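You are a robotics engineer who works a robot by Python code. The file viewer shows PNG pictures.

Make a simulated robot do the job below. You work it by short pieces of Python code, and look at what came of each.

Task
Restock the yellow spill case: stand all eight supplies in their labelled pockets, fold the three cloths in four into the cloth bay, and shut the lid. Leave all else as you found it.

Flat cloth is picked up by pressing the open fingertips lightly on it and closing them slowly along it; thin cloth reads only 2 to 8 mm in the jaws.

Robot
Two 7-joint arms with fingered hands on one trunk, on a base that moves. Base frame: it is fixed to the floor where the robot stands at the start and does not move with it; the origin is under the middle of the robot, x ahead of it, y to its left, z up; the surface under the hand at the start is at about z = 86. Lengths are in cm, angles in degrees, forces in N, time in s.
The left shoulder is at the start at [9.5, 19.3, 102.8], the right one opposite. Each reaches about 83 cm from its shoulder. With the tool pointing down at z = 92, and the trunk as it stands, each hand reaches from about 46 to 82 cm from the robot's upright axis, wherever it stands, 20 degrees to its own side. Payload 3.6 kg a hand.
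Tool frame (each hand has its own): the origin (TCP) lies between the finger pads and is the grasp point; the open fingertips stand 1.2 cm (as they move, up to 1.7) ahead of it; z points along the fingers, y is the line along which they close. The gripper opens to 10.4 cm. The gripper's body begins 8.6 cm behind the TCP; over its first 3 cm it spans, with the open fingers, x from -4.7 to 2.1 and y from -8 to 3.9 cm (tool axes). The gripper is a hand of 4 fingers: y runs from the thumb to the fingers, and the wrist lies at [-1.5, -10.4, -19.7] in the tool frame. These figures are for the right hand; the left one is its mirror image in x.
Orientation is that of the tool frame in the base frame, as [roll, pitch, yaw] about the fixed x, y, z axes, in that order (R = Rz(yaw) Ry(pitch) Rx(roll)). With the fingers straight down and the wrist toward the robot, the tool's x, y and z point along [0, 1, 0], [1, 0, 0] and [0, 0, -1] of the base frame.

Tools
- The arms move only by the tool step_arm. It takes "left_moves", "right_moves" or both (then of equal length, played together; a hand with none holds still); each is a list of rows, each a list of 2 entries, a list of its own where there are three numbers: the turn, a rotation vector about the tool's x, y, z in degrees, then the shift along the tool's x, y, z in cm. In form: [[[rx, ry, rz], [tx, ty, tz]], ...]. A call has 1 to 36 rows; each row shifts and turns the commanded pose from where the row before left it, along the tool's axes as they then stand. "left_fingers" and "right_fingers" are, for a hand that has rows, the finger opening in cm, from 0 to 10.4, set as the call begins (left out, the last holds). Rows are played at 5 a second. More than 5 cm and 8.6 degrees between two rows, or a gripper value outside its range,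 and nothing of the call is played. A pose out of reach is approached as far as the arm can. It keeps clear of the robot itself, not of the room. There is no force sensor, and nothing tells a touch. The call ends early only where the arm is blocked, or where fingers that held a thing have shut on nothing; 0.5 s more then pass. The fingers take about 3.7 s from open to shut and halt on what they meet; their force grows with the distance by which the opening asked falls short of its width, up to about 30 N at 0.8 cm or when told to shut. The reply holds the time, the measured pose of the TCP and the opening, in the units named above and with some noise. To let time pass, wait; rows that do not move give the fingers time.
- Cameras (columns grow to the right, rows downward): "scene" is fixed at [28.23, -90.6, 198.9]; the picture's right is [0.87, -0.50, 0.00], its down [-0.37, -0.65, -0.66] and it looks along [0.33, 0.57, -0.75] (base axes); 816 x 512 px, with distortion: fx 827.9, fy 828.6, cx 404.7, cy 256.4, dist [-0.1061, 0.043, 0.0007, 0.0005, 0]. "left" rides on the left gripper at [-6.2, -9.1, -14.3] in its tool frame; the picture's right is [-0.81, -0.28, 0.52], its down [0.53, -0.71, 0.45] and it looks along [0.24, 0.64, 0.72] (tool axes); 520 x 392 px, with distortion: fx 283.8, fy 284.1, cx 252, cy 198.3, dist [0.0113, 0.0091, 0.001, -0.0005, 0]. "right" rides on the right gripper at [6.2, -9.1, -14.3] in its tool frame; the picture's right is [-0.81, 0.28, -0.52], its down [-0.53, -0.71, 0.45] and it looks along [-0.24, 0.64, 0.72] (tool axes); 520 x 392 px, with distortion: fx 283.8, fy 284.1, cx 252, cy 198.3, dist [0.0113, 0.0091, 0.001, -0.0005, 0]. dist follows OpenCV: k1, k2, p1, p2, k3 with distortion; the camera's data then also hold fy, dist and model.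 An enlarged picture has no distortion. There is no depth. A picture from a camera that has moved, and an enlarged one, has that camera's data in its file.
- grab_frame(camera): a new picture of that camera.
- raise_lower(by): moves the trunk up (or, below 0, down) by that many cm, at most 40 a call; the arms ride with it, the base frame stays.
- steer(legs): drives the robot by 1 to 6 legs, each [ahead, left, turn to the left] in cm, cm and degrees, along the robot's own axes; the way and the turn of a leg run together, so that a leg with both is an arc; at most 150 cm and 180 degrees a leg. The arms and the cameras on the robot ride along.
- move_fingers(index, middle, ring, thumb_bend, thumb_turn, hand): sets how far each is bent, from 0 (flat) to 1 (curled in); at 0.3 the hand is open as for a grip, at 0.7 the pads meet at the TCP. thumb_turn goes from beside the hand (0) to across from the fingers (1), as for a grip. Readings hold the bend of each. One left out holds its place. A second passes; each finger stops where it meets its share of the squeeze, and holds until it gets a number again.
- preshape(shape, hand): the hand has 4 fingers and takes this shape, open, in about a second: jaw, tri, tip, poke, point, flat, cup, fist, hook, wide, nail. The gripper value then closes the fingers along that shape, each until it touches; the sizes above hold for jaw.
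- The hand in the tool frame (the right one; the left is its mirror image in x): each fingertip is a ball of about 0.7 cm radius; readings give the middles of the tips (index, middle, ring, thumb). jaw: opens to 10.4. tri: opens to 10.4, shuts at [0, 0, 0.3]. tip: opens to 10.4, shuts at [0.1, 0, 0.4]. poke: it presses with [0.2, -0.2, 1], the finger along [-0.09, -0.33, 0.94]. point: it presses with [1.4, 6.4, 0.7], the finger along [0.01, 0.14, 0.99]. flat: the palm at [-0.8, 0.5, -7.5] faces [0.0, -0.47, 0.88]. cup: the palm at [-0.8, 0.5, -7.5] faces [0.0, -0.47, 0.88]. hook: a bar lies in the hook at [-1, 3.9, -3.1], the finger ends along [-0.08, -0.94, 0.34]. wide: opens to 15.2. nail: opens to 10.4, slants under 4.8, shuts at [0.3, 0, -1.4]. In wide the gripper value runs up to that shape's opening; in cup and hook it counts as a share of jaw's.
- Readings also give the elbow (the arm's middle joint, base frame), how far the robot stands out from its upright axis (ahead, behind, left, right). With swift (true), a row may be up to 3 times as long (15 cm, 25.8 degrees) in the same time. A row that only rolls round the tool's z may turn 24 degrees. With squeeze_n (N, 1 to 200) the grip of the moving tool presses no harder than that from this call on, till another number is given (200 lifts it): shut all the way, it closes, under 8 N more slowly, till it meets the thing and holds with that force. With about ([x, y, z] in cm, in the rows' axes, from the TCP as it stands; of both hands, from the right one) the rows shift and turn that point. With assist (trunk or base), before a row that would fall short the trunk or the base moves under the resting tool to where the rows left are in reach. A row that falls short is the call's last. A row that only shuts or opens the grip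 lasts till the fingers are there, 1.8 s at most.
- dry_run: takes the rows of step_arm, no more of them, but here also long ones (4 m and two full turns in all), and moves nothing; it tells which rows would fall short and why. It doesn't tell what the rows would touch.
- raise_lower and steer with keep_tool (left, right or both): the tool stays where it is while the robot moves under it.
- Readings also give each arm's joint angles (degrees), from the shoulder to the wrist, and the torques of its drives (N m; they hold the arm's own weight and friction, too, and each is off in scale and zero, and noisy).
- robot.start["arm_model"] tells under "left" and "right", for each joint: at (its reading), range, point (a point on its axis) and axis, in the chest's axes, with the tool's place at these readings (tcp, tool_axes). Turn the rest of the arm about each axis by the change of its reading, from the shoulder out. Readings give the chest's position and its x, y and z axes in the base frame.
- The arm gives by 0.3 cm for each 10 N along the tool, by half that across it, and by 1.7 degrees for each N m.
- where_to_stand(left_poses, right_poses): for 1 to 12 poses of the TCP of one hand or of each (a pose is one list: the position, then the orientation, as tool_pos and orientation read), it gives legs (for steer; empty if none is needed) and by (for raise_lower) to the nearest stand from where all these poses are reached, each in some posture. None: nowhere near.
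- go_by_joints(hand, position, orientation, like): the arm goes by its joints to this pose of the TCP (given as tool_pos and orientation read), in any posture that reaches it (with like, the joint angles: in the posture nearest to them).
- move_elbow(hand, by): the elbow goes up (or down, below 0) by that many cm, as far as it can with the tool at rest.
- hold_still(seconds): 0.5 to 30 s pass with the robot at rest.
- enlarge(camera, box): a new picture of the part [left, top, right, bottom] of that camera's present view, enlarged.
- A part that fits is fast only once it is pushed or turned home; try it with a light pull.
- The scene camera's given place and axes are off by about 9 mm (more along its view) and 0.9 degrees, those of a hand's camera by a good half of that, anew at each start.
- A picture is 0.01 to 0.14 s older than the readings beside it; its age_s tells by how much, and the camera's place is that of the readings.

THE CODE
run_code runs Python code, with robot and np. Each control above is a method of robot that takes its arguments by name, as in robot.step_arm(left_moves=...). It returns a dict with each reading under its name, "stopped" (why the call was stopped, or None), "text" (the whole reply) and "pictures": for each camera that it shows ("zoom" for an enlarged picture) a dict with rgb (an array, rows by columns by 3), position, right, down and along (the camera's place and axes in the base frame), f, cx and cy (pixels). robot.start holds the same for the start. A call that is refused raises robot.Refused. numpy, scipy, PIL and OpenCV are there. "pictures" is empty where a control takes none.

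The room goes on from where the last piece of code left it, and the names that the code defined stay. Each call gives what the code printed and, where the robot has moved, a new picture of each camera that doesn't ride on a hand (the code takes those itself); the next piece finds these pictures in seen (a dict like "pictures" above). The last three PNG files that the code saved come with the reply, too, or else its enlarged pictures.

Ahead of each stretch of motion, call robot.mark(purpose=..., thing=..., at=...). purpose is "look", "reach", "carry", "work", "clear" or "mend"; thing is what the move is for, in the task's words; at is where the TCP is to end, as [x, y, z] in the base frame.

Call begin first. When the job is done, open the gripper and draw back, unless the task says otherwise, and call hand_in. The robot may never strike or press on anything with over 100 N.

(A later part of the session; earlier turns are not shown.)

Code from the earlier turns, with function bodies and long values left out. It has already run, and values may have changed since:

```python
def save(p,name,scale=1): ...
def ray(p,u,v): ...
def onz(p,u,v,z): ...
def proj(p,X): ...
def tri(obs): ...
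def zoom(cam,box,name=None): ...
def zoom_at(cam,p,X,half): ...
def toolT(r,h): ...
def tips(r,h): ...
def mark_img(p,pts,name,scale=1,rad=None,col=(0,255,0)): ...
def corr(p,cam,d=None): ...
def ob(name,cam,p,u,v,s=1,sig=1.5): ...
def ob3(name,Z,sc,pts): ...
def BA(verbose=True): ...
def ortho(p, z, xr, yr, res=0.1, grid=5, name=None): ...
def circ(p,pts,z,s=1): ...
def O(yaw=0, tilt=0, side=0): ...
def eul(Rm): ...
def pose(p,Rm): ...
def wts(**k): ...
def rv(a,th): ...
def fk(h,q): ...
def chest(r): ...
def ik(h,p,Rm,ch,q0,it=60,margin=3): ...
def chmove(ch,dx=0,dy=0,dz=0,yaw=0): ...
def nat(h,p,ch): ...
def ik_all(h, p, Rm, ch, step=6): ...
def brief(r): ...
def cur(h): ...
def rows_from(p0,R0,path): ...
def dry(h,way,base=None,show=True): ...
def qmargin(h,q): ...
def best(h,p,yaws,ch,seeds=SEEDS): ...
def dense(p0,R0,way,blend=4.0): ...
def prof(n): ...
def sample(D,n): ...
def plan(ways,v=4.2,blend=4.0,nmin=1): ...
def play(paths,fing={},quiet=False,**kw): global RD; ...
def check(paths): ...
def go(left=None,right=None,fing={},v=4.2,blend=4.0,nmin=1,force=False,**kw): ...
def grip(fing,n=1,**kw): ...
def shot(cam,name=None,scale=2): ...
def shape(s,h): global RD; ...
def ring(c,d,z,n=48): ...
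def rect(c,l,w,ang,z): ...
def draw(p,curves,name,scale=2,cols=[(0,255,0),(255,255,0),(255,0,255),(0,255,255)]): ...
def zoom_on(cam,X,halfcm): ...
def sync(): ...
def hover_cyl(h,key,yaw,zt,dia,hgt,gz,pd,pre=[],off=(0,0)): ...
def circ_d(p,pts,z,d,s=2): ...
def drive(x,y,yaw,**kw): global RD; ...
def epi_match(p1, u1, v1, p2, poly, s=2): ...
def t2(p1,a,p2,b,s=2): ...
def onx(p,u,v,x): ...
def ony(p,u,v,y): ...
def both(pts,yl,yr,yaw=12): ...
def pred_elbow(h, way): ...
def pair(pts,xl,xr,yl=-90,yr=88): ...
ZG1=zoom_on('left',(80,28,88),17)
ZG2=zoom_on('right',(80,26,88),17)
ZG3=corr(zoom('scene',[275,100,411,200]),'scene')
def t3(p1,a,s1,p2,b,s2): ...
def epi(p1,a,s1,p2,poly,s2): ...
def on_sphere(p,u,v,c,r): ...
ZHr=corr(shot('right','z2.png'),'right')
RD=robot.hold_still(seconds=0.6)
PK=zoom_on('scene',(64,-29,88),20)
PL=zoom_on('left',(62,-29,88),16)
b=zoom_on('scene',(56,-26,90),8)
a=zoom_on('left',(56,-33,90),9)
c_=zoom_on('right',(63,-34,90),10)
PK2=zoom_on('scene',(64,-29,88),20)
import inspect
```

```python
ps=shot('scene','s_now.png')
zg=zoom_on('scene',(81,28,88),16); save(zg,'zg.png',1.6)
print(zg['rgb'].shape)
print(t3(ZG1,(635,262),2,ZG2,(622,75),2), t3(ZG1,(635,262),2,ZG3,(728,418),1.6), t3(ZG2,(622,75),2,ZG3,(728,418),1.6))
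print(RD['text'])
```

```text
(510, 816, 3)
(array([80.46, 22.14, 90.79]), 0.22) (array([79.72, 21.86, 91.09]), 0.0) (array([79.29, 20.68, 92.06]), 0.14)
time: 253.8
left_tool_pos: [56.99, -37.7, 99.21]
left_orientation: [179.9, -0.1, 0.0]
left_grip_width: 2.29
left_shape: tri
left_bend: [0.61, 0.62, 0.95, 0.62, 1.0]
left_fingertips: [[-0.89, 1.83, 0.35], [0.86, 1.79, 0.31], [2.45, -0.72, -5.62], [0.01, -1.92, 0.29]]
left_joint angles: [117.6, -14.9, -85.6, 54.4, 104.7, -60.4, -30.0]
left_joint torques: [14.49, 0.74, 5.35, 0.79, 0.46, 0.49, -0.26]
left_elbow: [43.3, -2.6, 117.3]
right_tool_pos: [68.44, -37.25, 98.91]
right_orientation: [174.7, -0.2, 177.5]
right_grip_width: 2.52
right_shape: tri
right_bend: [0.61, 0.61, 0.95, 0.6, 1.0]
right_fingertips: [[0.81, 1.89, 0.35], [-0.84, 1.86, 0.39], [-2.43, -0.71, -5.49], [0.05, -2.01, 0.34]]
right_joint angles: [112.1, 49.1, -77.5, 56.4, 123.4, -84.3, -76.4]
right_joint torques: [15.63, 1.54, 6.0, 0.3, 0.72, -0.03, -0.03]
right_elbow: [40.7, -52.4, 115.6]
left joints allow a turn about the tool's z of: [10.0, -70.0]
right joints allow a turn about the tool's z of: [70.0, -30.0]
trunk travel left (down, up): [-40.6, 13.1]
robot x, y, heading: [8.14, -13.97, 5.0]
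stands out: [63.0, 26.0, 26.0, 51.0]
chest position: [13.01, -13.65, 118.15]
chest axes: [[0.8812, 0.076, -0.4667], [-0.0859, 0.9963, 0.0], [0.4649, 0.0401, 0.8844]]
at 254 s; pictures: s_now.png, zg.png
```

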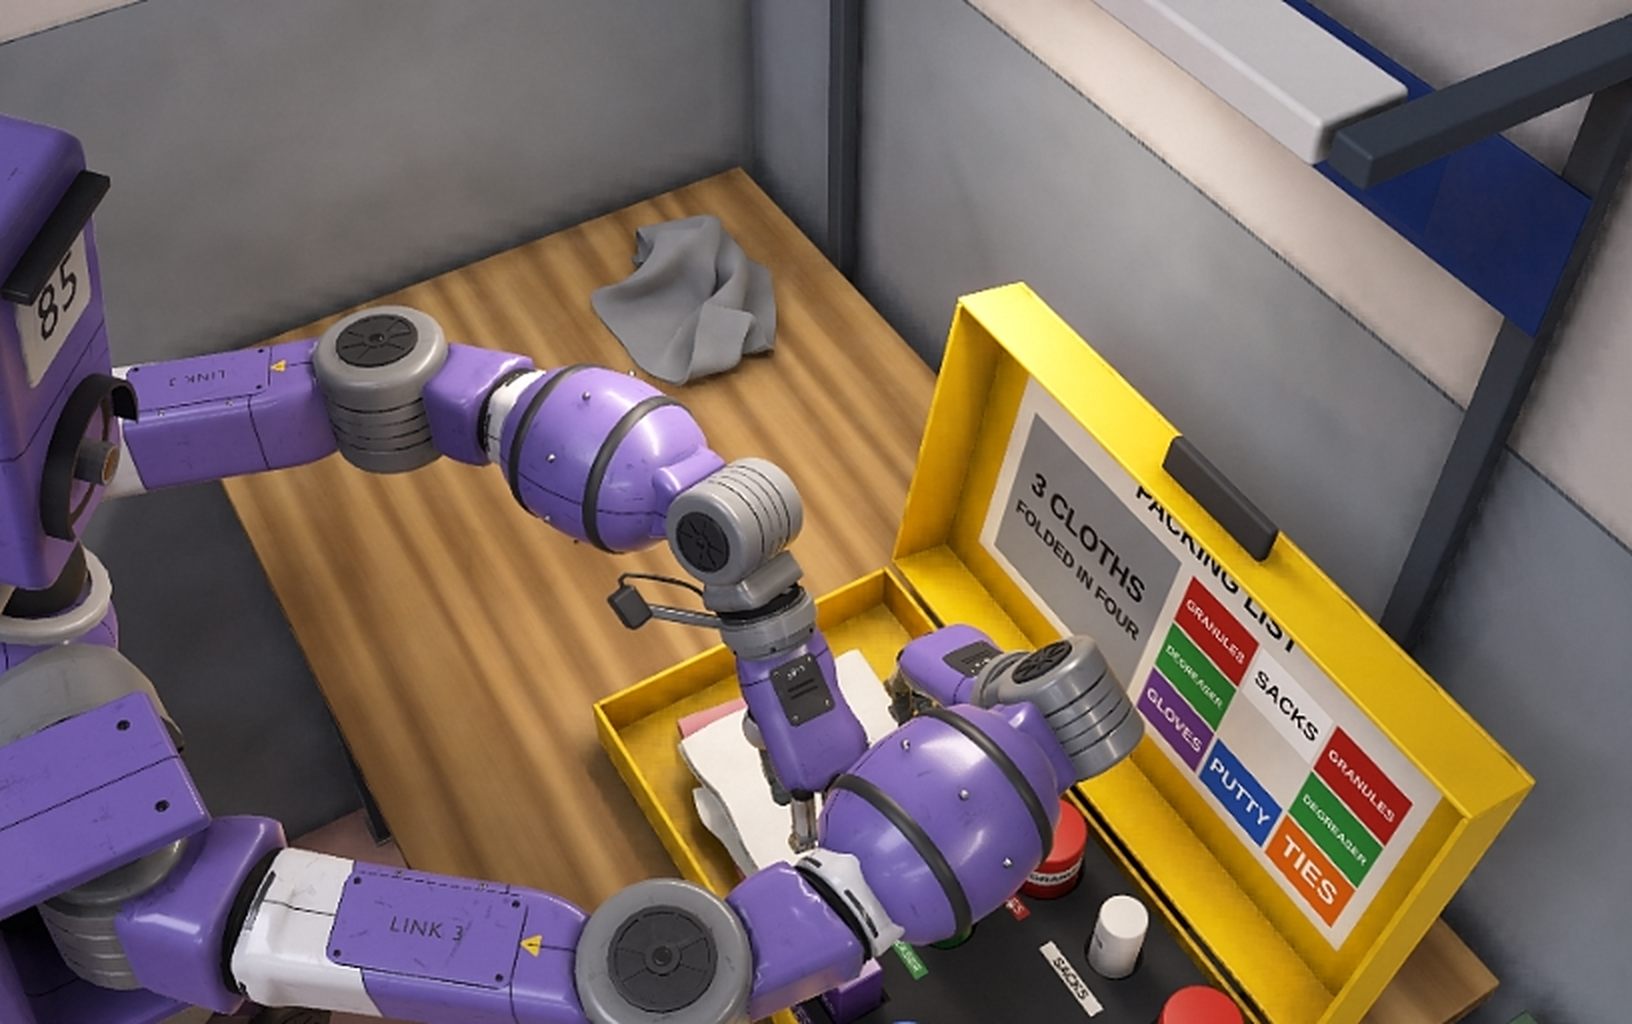

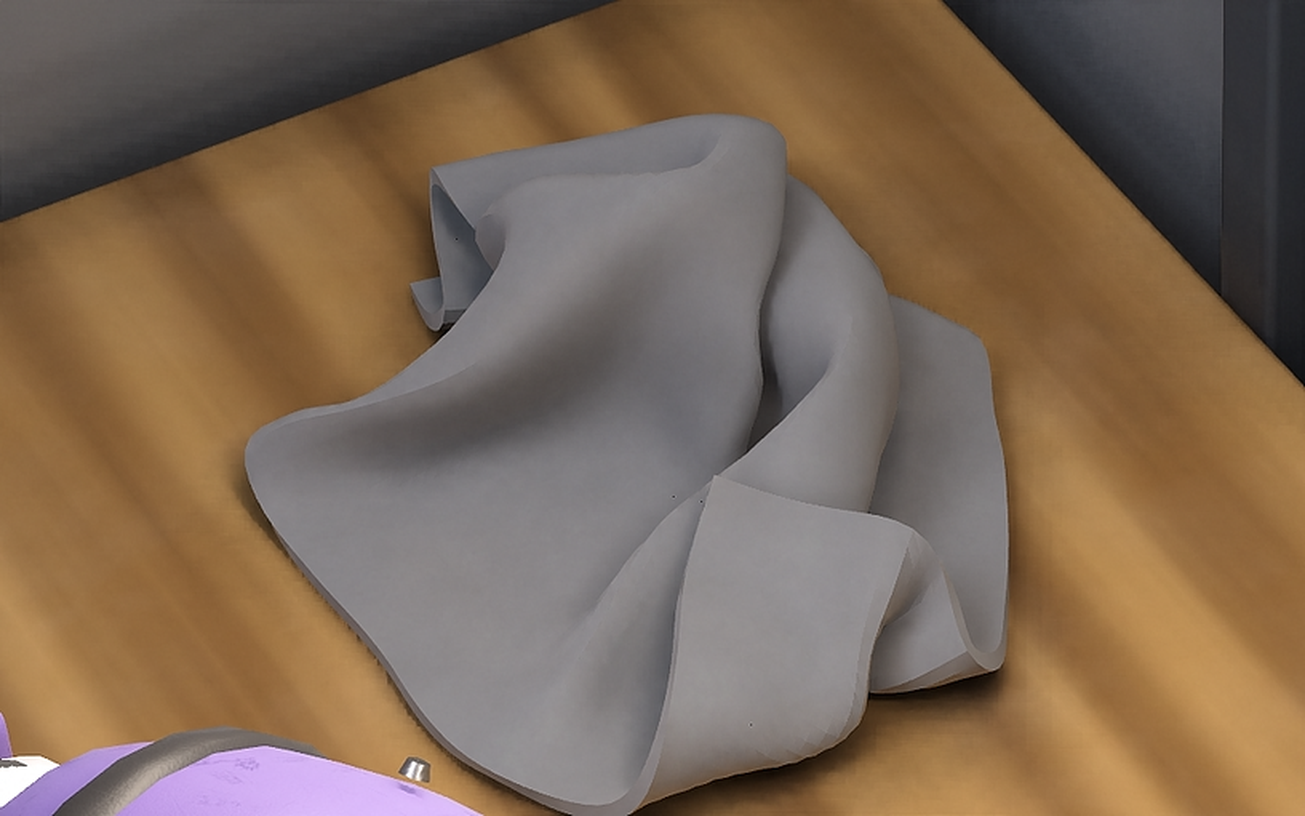

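```python
save(ZG1,'g1.png',2);save(ZG2,'g2.png',2)
for z in (ZG1,ZG2,ZG3): print(z['position'],z['along'],z['f'],z['rgb'].shape)
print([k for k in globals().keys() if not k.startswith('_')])
```

```text
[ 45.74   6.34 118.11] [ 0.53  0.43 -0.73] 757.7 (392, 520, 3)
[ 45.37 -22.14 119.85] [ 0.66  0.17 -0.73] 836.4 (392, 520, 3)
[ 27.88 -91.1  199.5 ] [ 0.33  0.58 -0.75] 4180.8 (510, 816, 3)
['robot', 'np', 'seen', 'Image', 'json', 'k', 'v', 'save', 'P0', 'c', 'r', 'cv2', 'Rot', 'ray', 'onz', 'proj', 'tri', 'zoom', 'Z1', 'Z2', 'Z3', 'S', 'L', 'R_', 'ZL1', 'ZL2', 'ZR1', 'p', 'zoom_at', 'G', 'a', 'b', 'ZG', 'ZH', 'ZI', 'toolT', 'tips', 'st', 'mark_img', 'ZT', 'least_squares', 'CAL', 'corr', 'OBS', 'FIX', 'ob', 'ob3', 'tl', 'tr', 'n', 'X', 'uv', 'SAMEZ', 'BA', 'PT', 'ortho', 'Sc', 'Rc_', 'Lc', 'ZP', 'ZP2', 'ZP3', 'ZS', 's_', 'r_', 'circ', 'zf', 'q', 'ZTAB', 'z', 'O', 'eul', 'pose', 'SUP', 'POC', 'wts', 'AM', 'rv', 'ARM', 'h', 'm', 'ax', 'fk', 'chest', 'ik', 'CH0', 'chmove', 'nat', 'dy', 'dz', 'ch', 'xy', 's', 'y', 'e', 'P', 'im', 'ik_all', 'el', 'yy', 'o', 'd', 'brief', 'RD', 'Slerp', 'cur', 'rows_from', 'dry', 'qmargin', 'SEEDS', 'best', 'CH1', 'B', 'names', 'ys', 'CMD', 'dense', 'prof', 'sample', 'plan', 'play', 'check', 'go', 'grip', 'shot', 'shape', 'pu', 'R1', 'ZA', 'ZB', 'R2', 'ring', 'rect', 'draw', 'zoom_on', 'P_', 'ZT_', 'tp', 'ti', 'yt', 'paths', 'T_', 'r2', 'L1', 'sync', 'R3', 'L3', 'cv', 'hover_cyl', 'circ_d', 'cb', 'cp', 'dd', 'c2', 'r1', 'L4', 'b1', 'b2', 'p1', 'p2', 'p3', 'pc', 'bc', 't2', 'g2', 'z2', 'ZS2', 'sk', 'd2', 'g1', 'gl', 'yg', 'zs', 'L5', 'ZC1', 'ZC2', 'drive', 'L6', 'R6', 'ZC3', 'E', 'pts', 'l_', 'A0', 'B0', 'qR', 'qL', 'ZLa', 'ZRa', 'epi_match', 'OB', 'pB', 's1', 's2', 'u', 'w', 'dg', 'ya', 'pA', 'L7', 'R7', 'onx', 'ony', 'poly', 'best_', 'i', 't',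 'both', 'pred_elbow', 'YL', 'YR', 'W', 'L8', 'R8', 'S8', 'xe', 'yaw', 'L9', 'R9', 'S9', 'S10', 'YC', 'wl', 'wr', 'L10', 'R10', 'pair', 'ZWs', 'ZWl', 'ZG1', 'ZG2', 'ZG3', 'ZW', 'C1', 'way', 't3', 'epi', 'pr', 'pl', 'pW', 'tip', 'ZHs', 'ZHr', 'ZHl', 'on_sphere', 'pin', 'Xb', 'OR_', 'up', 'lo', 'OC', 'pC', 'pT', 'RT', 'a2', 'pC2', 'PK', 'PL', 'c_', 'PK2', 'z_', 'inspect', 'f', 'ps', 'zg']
at 254 s; pictures: g1.png, g2.png
```

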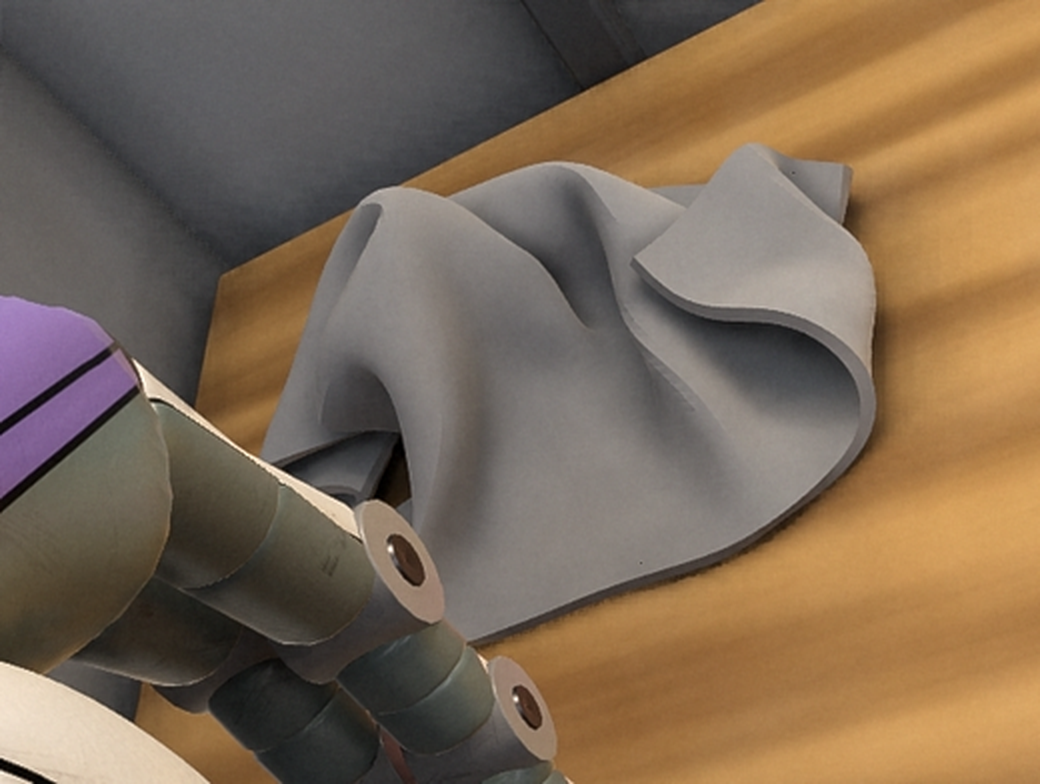

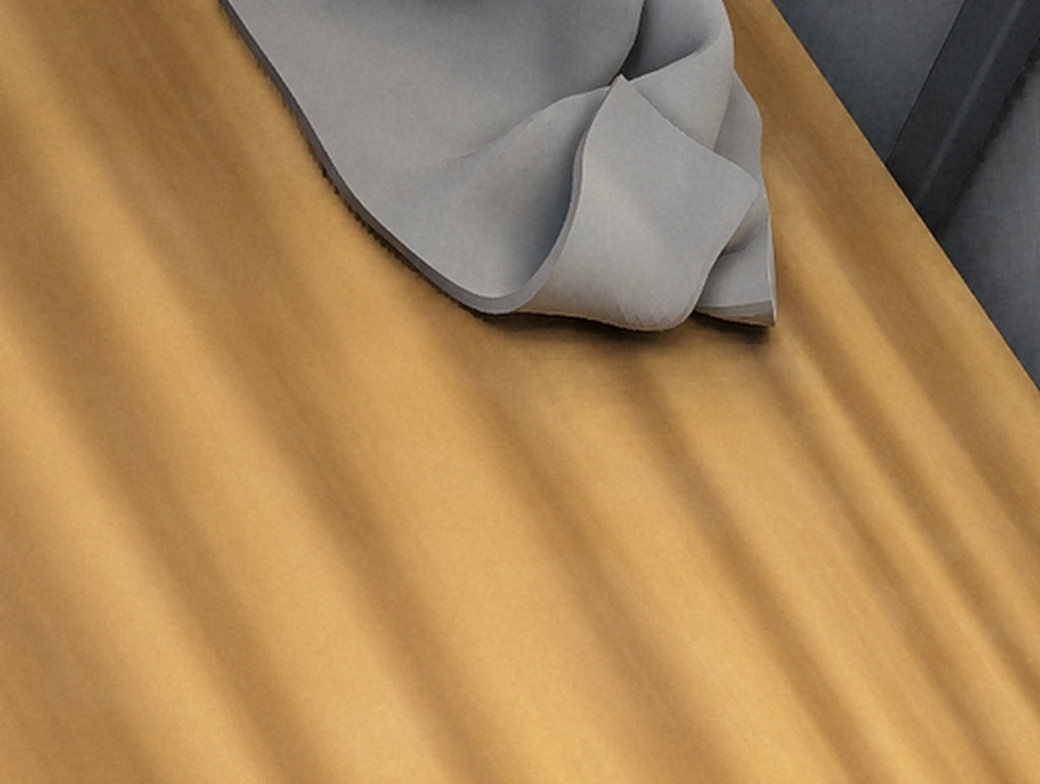

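```python
X,e=tri([(ZG1,635/2-.25,262/2-.25),(ZG2,622/2-.25,75/2-.25),(zg,716.5/1.6-.5,477.5/1.6-.5)]);print(X,e)
near_zg=[(716,477),(700,520),(688,560),(680,620),(675,690),(660,760),(635,805)]
for a in [(635,260),(660,283),(700,304),(760,308),(820,328),(862,372)]:
    print('near',a,epi(ZG1,a,2,zg,near_zg,1.6)[:2], epi(ZG1,a,2,ZG2,[(622,75),(598,110),(583,145),(582,200),(565,245),(545,285),(520,308)],2)[:2])
far_zg=[(716,477),(760,492),(810,505),(870,513),(912,528)]
for a in [(660,237),(690,208),(720,172),(750,145)]:
    print('far',a,epi(ZG1,a,2,zg,far_zg,1.6)[:2], epi(ZG1,a,2,ZG2,[(622,75),(660,115),(700,145),(735,162),(757,183)],2)[:2])
# checks on the table: cloth edge on the table
for a in [(640,592),(760,540),(480,645)]: print(onz(ZG1,a[0]/2,a[1]/2,86.1))
for a in [(380,668),(450,752),(300,560)]: print(onz(zg,a[0]/1.6,a[1]/1.6,86.1))
for a in [(330,190),(400,262),(260,60)]: print(onz(ZG2,a[0]/2,a[1]/2,86.1))
```

```text
[79.93 21.8  91.13] [0.19330374077958212, 0.345318395129364, 0.16435197511411617]
near (635, 260) (0.02, array([79.79, 21.85, 91.08])) (0.01, array([80.48, 22.17, 90.54]))
near (660, 283) (0.01, array([79.13, 21.35, 90.52])) (0.0, array([79.77, 21.64, 89.98]))
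near (700, 304) (0.0, array([78.15, 20.28, 90.04])) (0.01, array([78.96, 20.63, 89.35]))
near (760, 308) (0.01, array([76.99, 18.39, 90.09])) (0.0, array([78.01, 18.79, 89.19]))
near (820, 328) (0.01, array([76.03, 16.91, 89.49])) (0.0, array([76.67, 17.13, 88.9 ]))
near (862, 372) (0.0, array([75.16, 16.26, 88.22])) (0.0, array([75.72, 16.45, 87.65]))
far (660, 237) (0.0, array([80.24, 20.99, 91.16])) (0.05, array([79.33, 20.59, 91.94]))
far (690, 208) (0.0, array([81.25, 20.13, 90.9 ])) (0.0, array([80.6 , 19.87, 91.39]))
far (720, 172) (0.0, array([82.78, 19.3 , 90.49])) (0.0, array([81.78, 18.95, 91.23]))
far (750, 145) (0.04, array([83.16, 18.24, 90.69])) (0.0, array([81.43, 17.67, 91.92]))
[71.83 24.41 86.1 ]
[72.31 20.46 86.1 ]
[71.75 30.14 86.1 ]
[71.85 24.79 86.1 ]
[72.05 21.27 86.1 ]
[71.8  29.32 86.1 ]
[72.23 21.97 86.1 ]
[73.12 19.2  86.1 ]
[72.47 27.34 86.1 ]
at 254 s; pictures: none, as the robot has not moved
```

```python
for k in ['pC','pC2','pT','pin','Xb','tip','pr','pl','C1','PK','PL','PK2']:
    print(k,globals()[k] if not isinstance(globals()[k],dict) else 'dict')
for k in ['OC','RT','OR_']: print(k,np.round(globals()[k],2).tolist())
print(np.round(O(42,0,68),2))
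RG=O(-30,42);pG=np.array([79.8,20.0,90.3])
pre=pG-7*RG[:,2]
wayL=[((58,-33,106),O(-85,0)),((63,-8,108),O(-60,15)),((70,18,102),O(-35,36)),(pre,RG),(pG,RG)]
dry('left',wayL);print(pred_elbow('left',wayL))
print(ZHr['position'],ZHr['along'])
```

```text
pC [ 58.15   8.55 102.6 ]
pC2 [ 59.66   6.87 103.94]
pT [ 59.71   6.88 103.91]
pin [ 56.02  13.15 131.99]
Xb [ 46.88 -16.83 116.95]
tip [31.66 29.85 86.34]
pr [(360, 434), (400, 436), (450, 452), (500, 457), (600, 452), (700, 415)]
pl [(154, 647), (210, 545), (330, 408), (430, 288), (470, 212)]
C1 [32.56 29.68 86.8 ]
PK dict
PL dict
PK2 dict
OC [[-0.25, 0.74, -0.62], [0.28, 0.67, 0.69], [0.93, 0.0, -0.37]]
RT [[-0.25, 0.75, -0.62], [0.28, 0.66, 0.69], [0.93, 0.0, -0.37]]
OR_ [[-0.08, 0.98, -0.19], [0.37, 0.21, 0.91], [0.93, 0.0, -0.37]]
[[-0.25  0.74 -0.62]
 [ 0.28  0.67  0.69]
 [ 0.93  0.   -0.37]]
left every row is in reach
[ 2.2 26.3 34.2 30.9 24.8]
[ 47.61 -18.27 114.64] [ 0.51  0.71 -0.5 ]
at 254 s; pictures: scene
```

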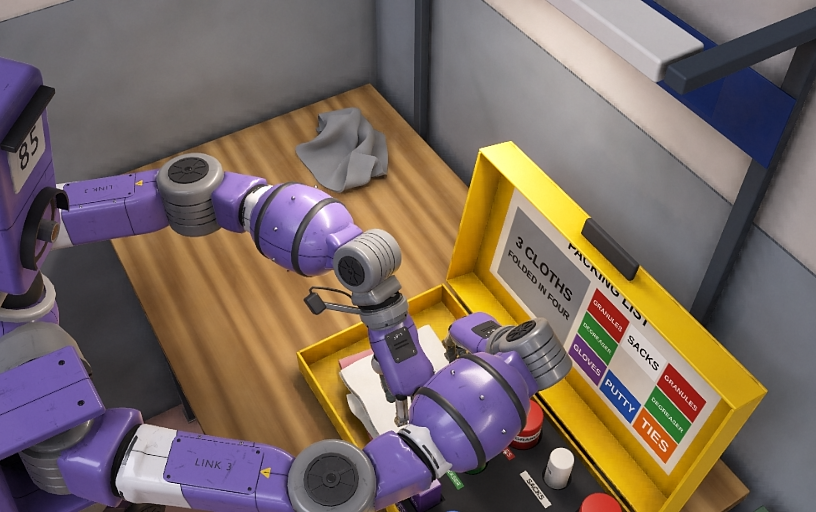

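```python
robot.mark(purpose="reach",thing="grey cloth corner",at=[float(v) for v in pG])
wayL=[((58,-33,106),O(-85,0)),((63,-8,108),O(-60,15)),((69.5,19,102),O(-35,36)),(pre,RG)]
wayR=[((67,-34,106),O(84,3,0)),((62,-21,109),O(62,0,28)),((60,-9,108),O(42,0,52))]
go(left=wayL,right=wayR,fing={'left':3.4,'right':3.6})
ZGa=zoom_on('left',(79.8,20.5,90.3),8);save(ZGa,'ga.png',2)
ZGb=zoom_on('scene',(79.8,20.5,90.3),10);save(ZGb,'gb.png',1.6)
ZGc=zoom_on('right',(79.8,20.5,90.3),9);save(ZGc,'gc.png',2)
```

```text
left at [75.85 22.25 95.42] err [ 0.11 -0.09 -0.08] ang 0.3 w 3.4 q [ 82  49 -50  58 141 -35 -80] elb [30.0, 29.5, 105.9]
right at [ 60.01  -9.   107.98] err [ 0.01  0.   -0.02] ang 0.4 w 3.55 q [117  42 -86  89 133 -48  13] elb [43.1, -49.1, 117.1]
at 258 s; pictures: scene, ga.png, gb.png, gc.png
```

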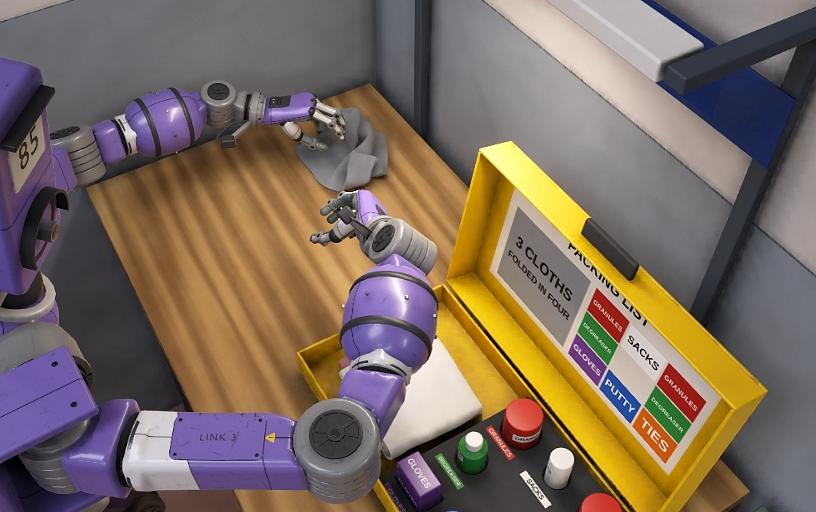

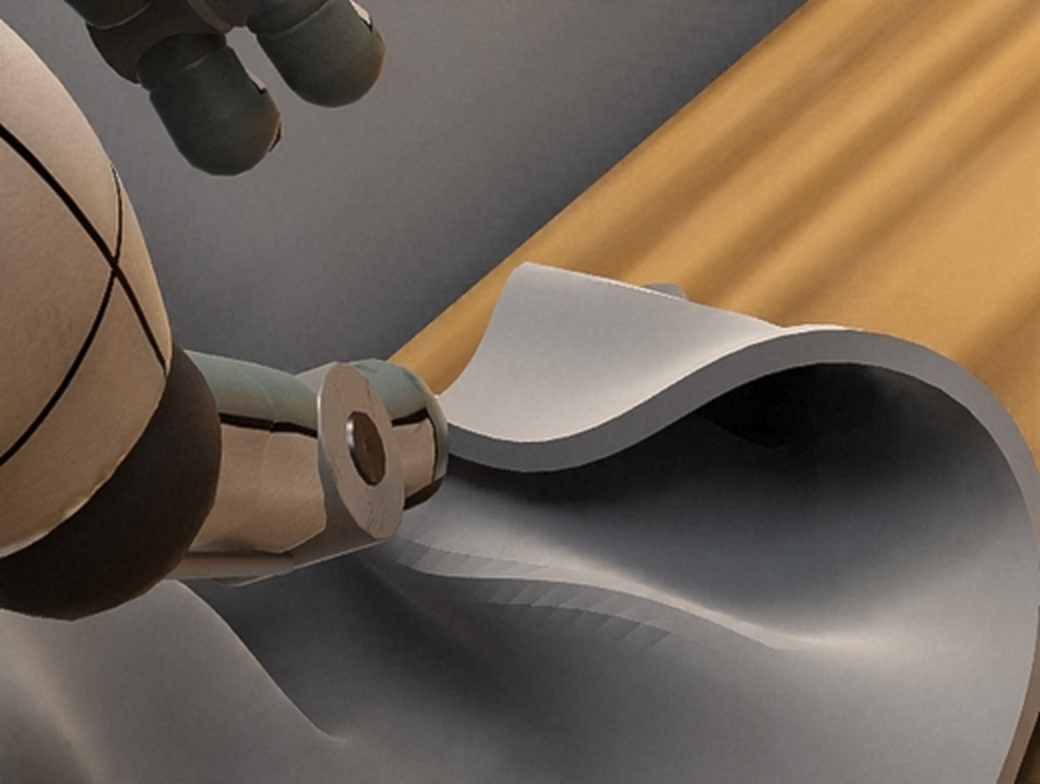

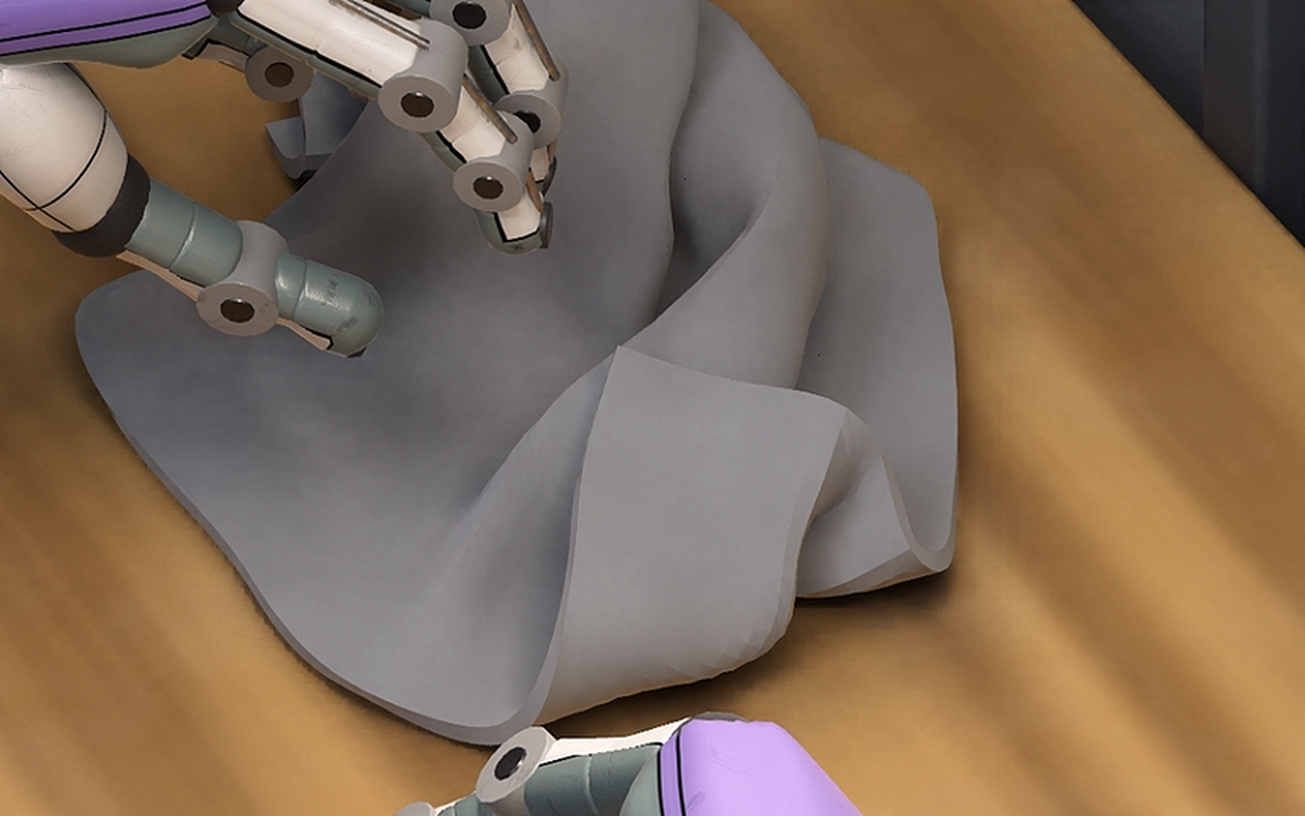

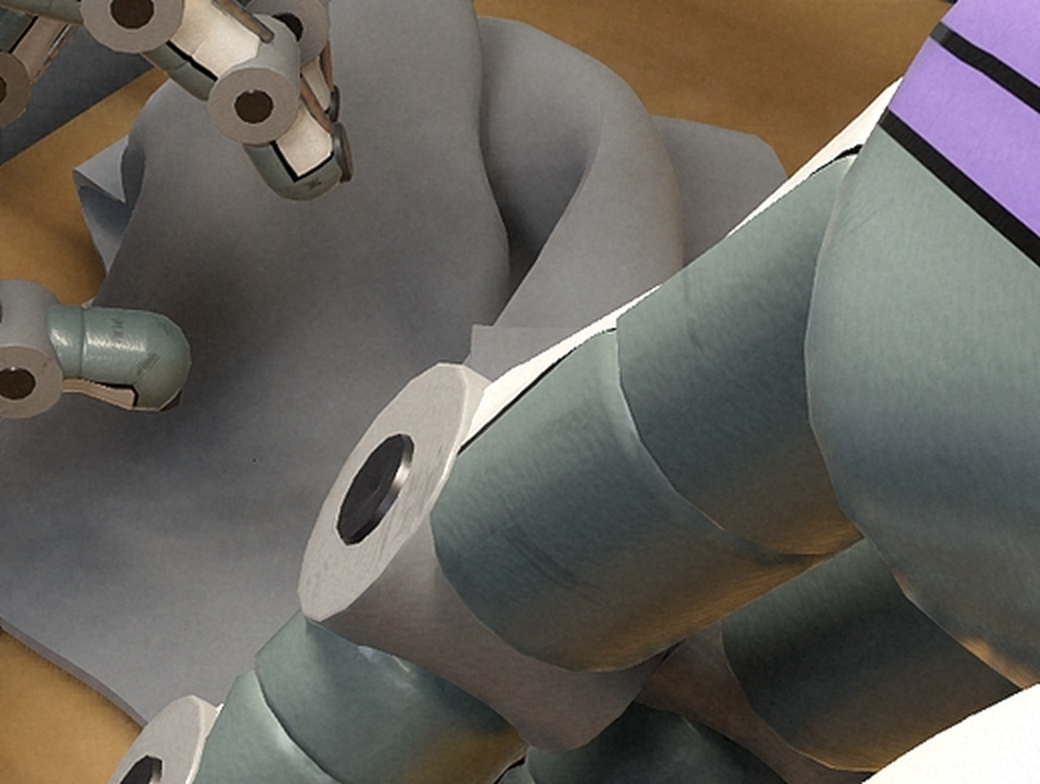

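```python
nb=[(617,346),(600,400),(585,455),(578,520),(573,600),(556,670),(530,725)]
for a in [(450,424),(520,442),(600,428),(680,380),(760,342),(850,328)]:
    print('near',a,epi(ZGa,a,2,ZGb,nb,1.6)[:2])
print('far',t3(ZGa,(525,263),2,ZGb,(846,406),1.6))
print('tip',t3(ZGc,(473,325),2,ZGb,(617,346),1.6),t3(ZGc,(473,325),2,ZG1,(635,260),2))
rb=[(610,360),(560,395),(520,440),(480,495),(460,525)]
for a in [(430,535),(520,560),(600,578),(700,615)]:
    print('ridge',a,epi(ZGa,a,2,ZGb,rb,1.6)[:2])
print(RD['left_fingertips'])
for pp in [pG]:
    print(pp+np.array(RD['left_fingertips'])@RG.T)
```

```text
near (450, 424) (0.01, array([79.49, 21.69, 90.8 ]))
near (520, 442) (0.0, array([78.81, 21.1 , 90.18]))
near (600, 428) (0.01, array([78.04, 20.16, 89.89]))
near (680, 380) (0.01, array([77.35, 18.99, 89.98]))
near (760, 342) (0.01, array([76.72, 17.9 , 89.93]))
near (850, 328) (0.01, array([76.11, 16.93, 89.52]))
far (array([83.29, 18.47, 90.56]), 0.03)
tip (array([79.49, 21.07, 91.79]), 0.1) (array([80.04, 21.98, 91.  ]), 0.08)
ridge (430, 535) (0.01, array([79.63, 22.87, 89.67]))
ridge (520, 560) (0.01, array([77.79, 22.2 , 89.4 ]))
ridge (600, 578) (0.0, array([76.62, 21.61, 89.07]))
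ridge (700, 615) (0.1, array([75.52, 21.06, 88.52]))
[[-0.88, 2.42, 0.34], [0.98, 2.4, 0.26], [2.47, -0.71, -5.53], [0.03, -2.47, 0.22]]
[[81.11 18.22 91.67]
 [81.99 19.87 91.71]
 [77.37 24.25 93.93]
 [78.35 20.87 88.48]]
at 258 s; pictures: none, as the robot has not moved
```

```python
pG=np.array([79.6,20.35,90.6])
robot.mark(purpose="reach",thing="grey cloth corner",at=[float(v) for v in pG])
go(left=[((77.8,21.4,92.1),RG),(pG,RG)],v=2.2,blend=1.5)
save(zoom_on('left',pG,6),'ga.png',2)
save(zoom_on('scene',pG,10),'gb.png',1.6)
```

```text
left at [79.67 20.21 90.56] err [ 0.07 -0.14 -0.04] ang 0.3 w 3.4 q [ 85  35 -46  35 140 -42 -92] elb [35.3, 23.7, 104.4]
at 260 s; pictures: scene, ga.png, gb.png
```

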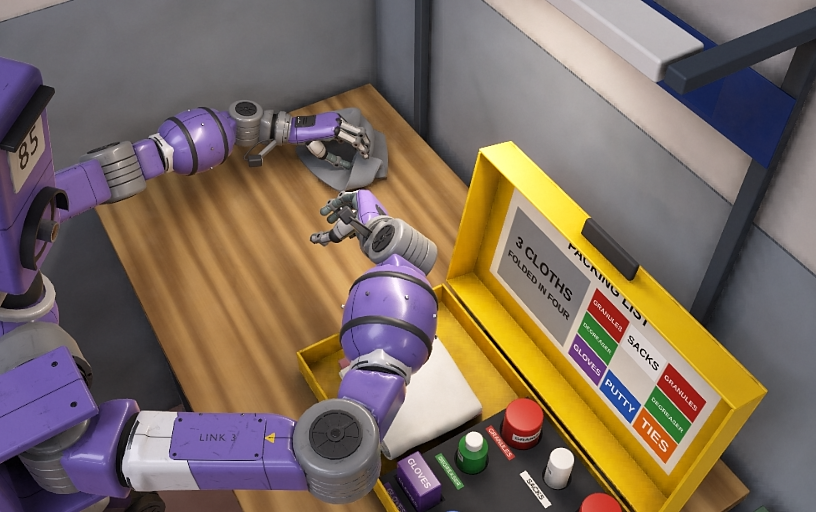

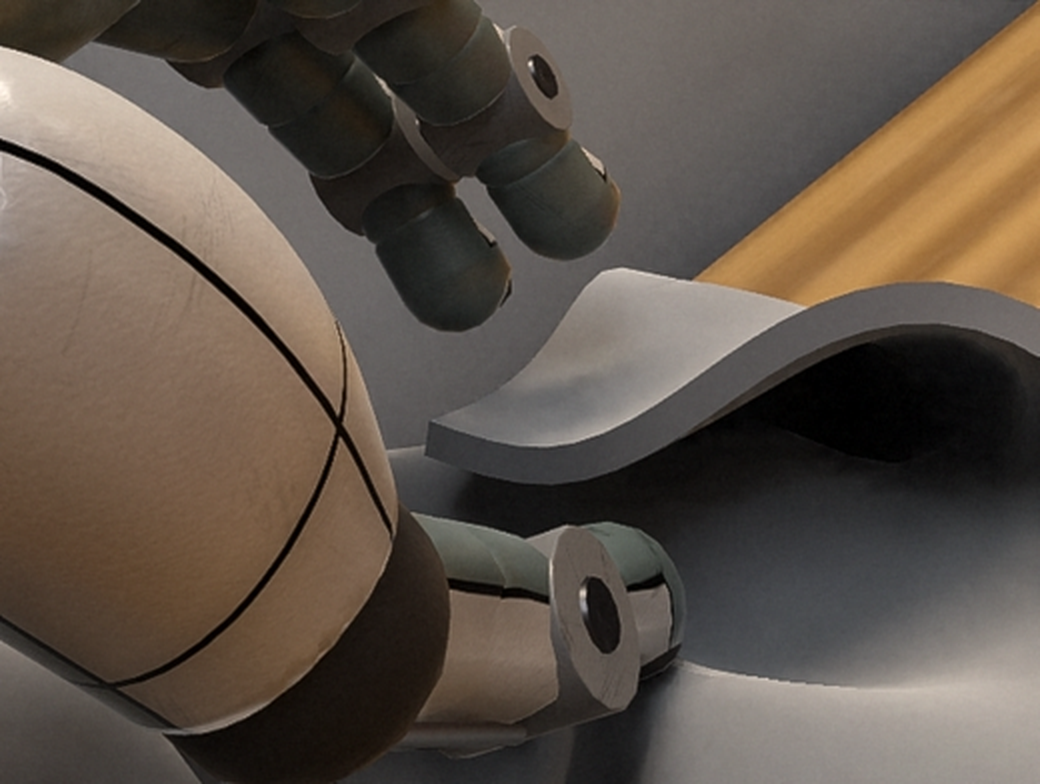

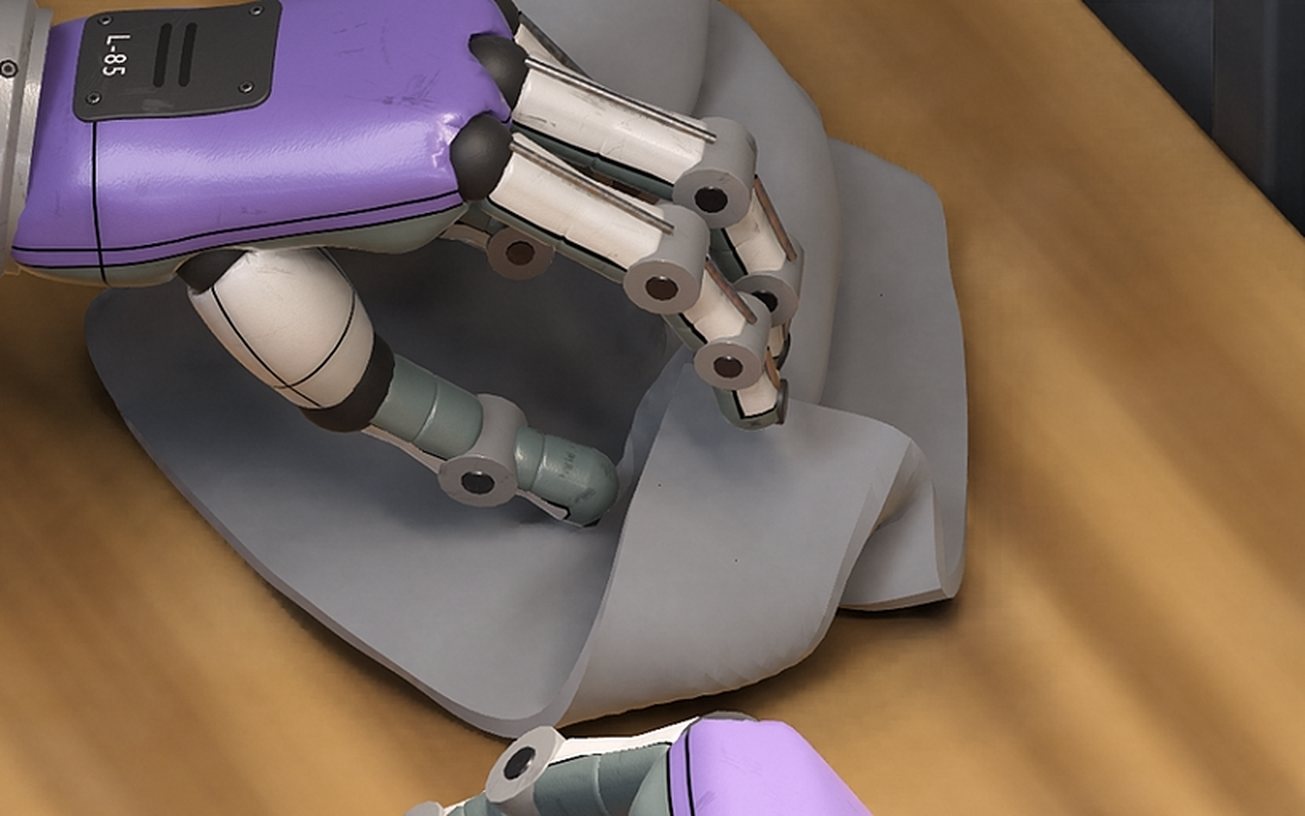

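```python
grip({'left':0},squeeze_n=25)
print(RD['left_fingertips'])
save(zoom_on('left',pG,6),'ga.png',2)
save(zoom_on('scene',pG,10),'gb.png',1.6)
```

```text
left at [79.65 20.21 90.53] err [ 0.05 -0.14 -0.07] ang 0.2 w 0.0 q [ 85  35 -46  35 140 -42 -92] elb [35.2, 23.7, 104.4]
[[-0.85, 0.16, 0.41], [0.79, 0.17, 0.31], [2.53, -0.68, -6.03], [0.01, -0.1, 0.15]]
at 263 s; pictures: scene, ga.png, gb.png
```

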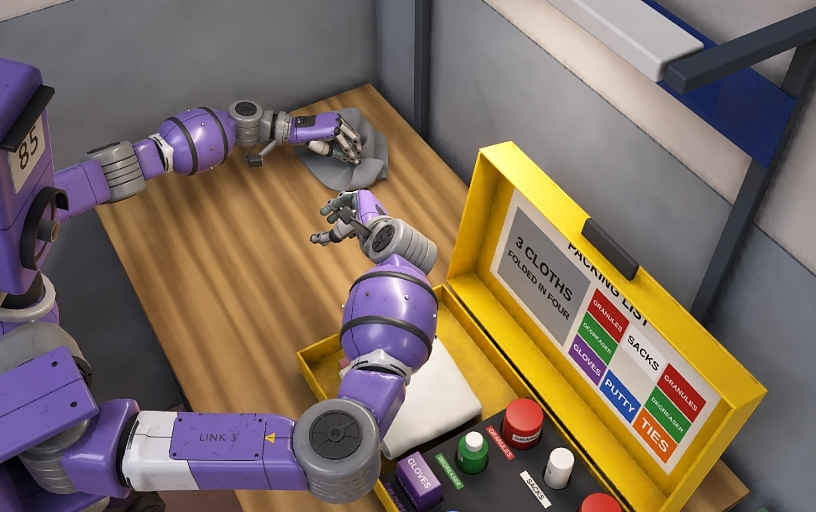

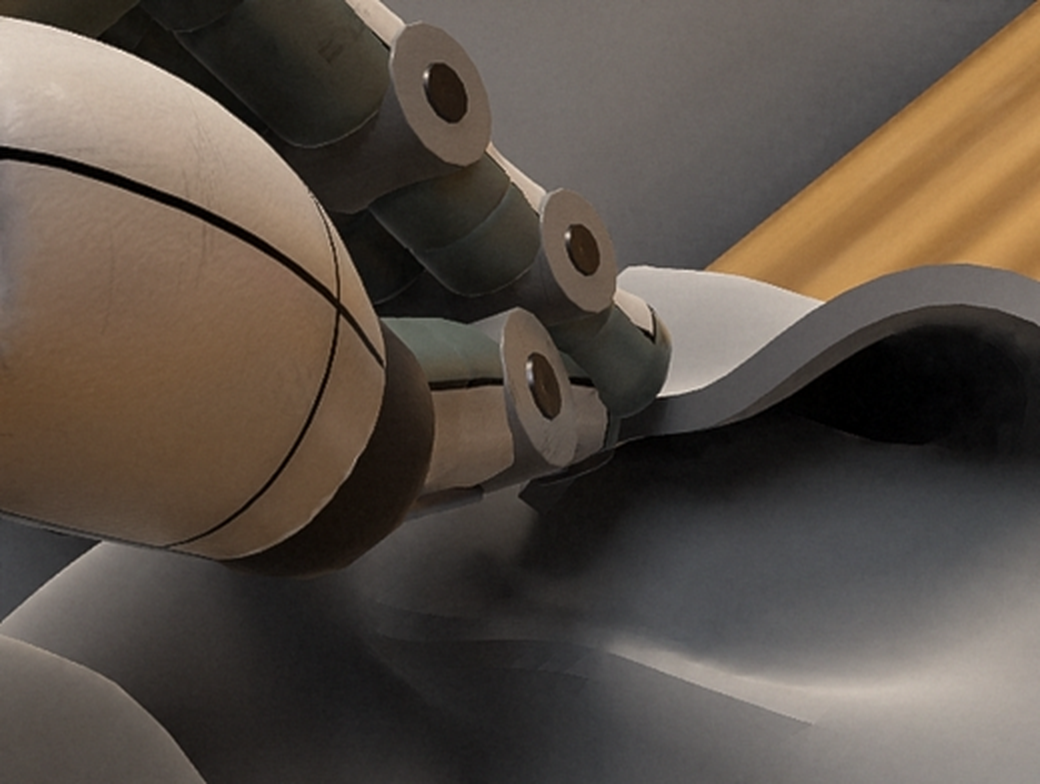

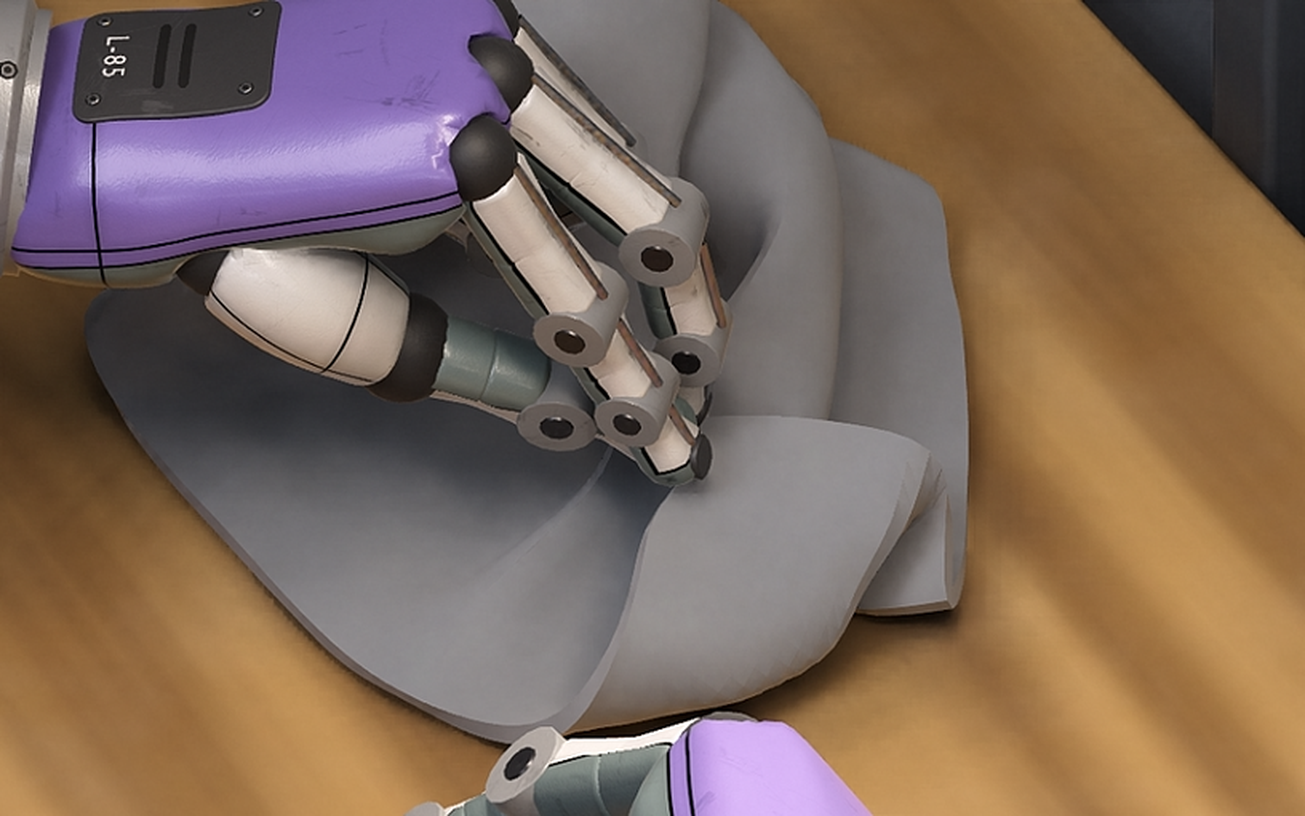

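```python
robot.mark(purpose="mend",thing="grey cloth corner",at=[float(v) for v in pG])
grip({'left':3.6})
print(RD['left_fingertips'])
ZGa=zoom_on('left',pG,6);save(ZGa,'ga.png',2)
ZGb=zoom_on('scene',pG,10);save(ZGb,'gb.png',1.6)
```

```text
left at [79.65 20.21 90.53] err [ 0.05 -0.14 -0.07] ang 0.2 w 3.55 q [ 85  35 -46  35 140 -42 -92] elb [35.2, 23.7, 104.4]
[[-0.89, 2.51, 0.37], [0.98, 2.49, 0.35], [2.51, -0.72, -5.48], [0.01, -2.58, 0.28]]
at 264 s; pictures: scene, ga.png, gb.png
```

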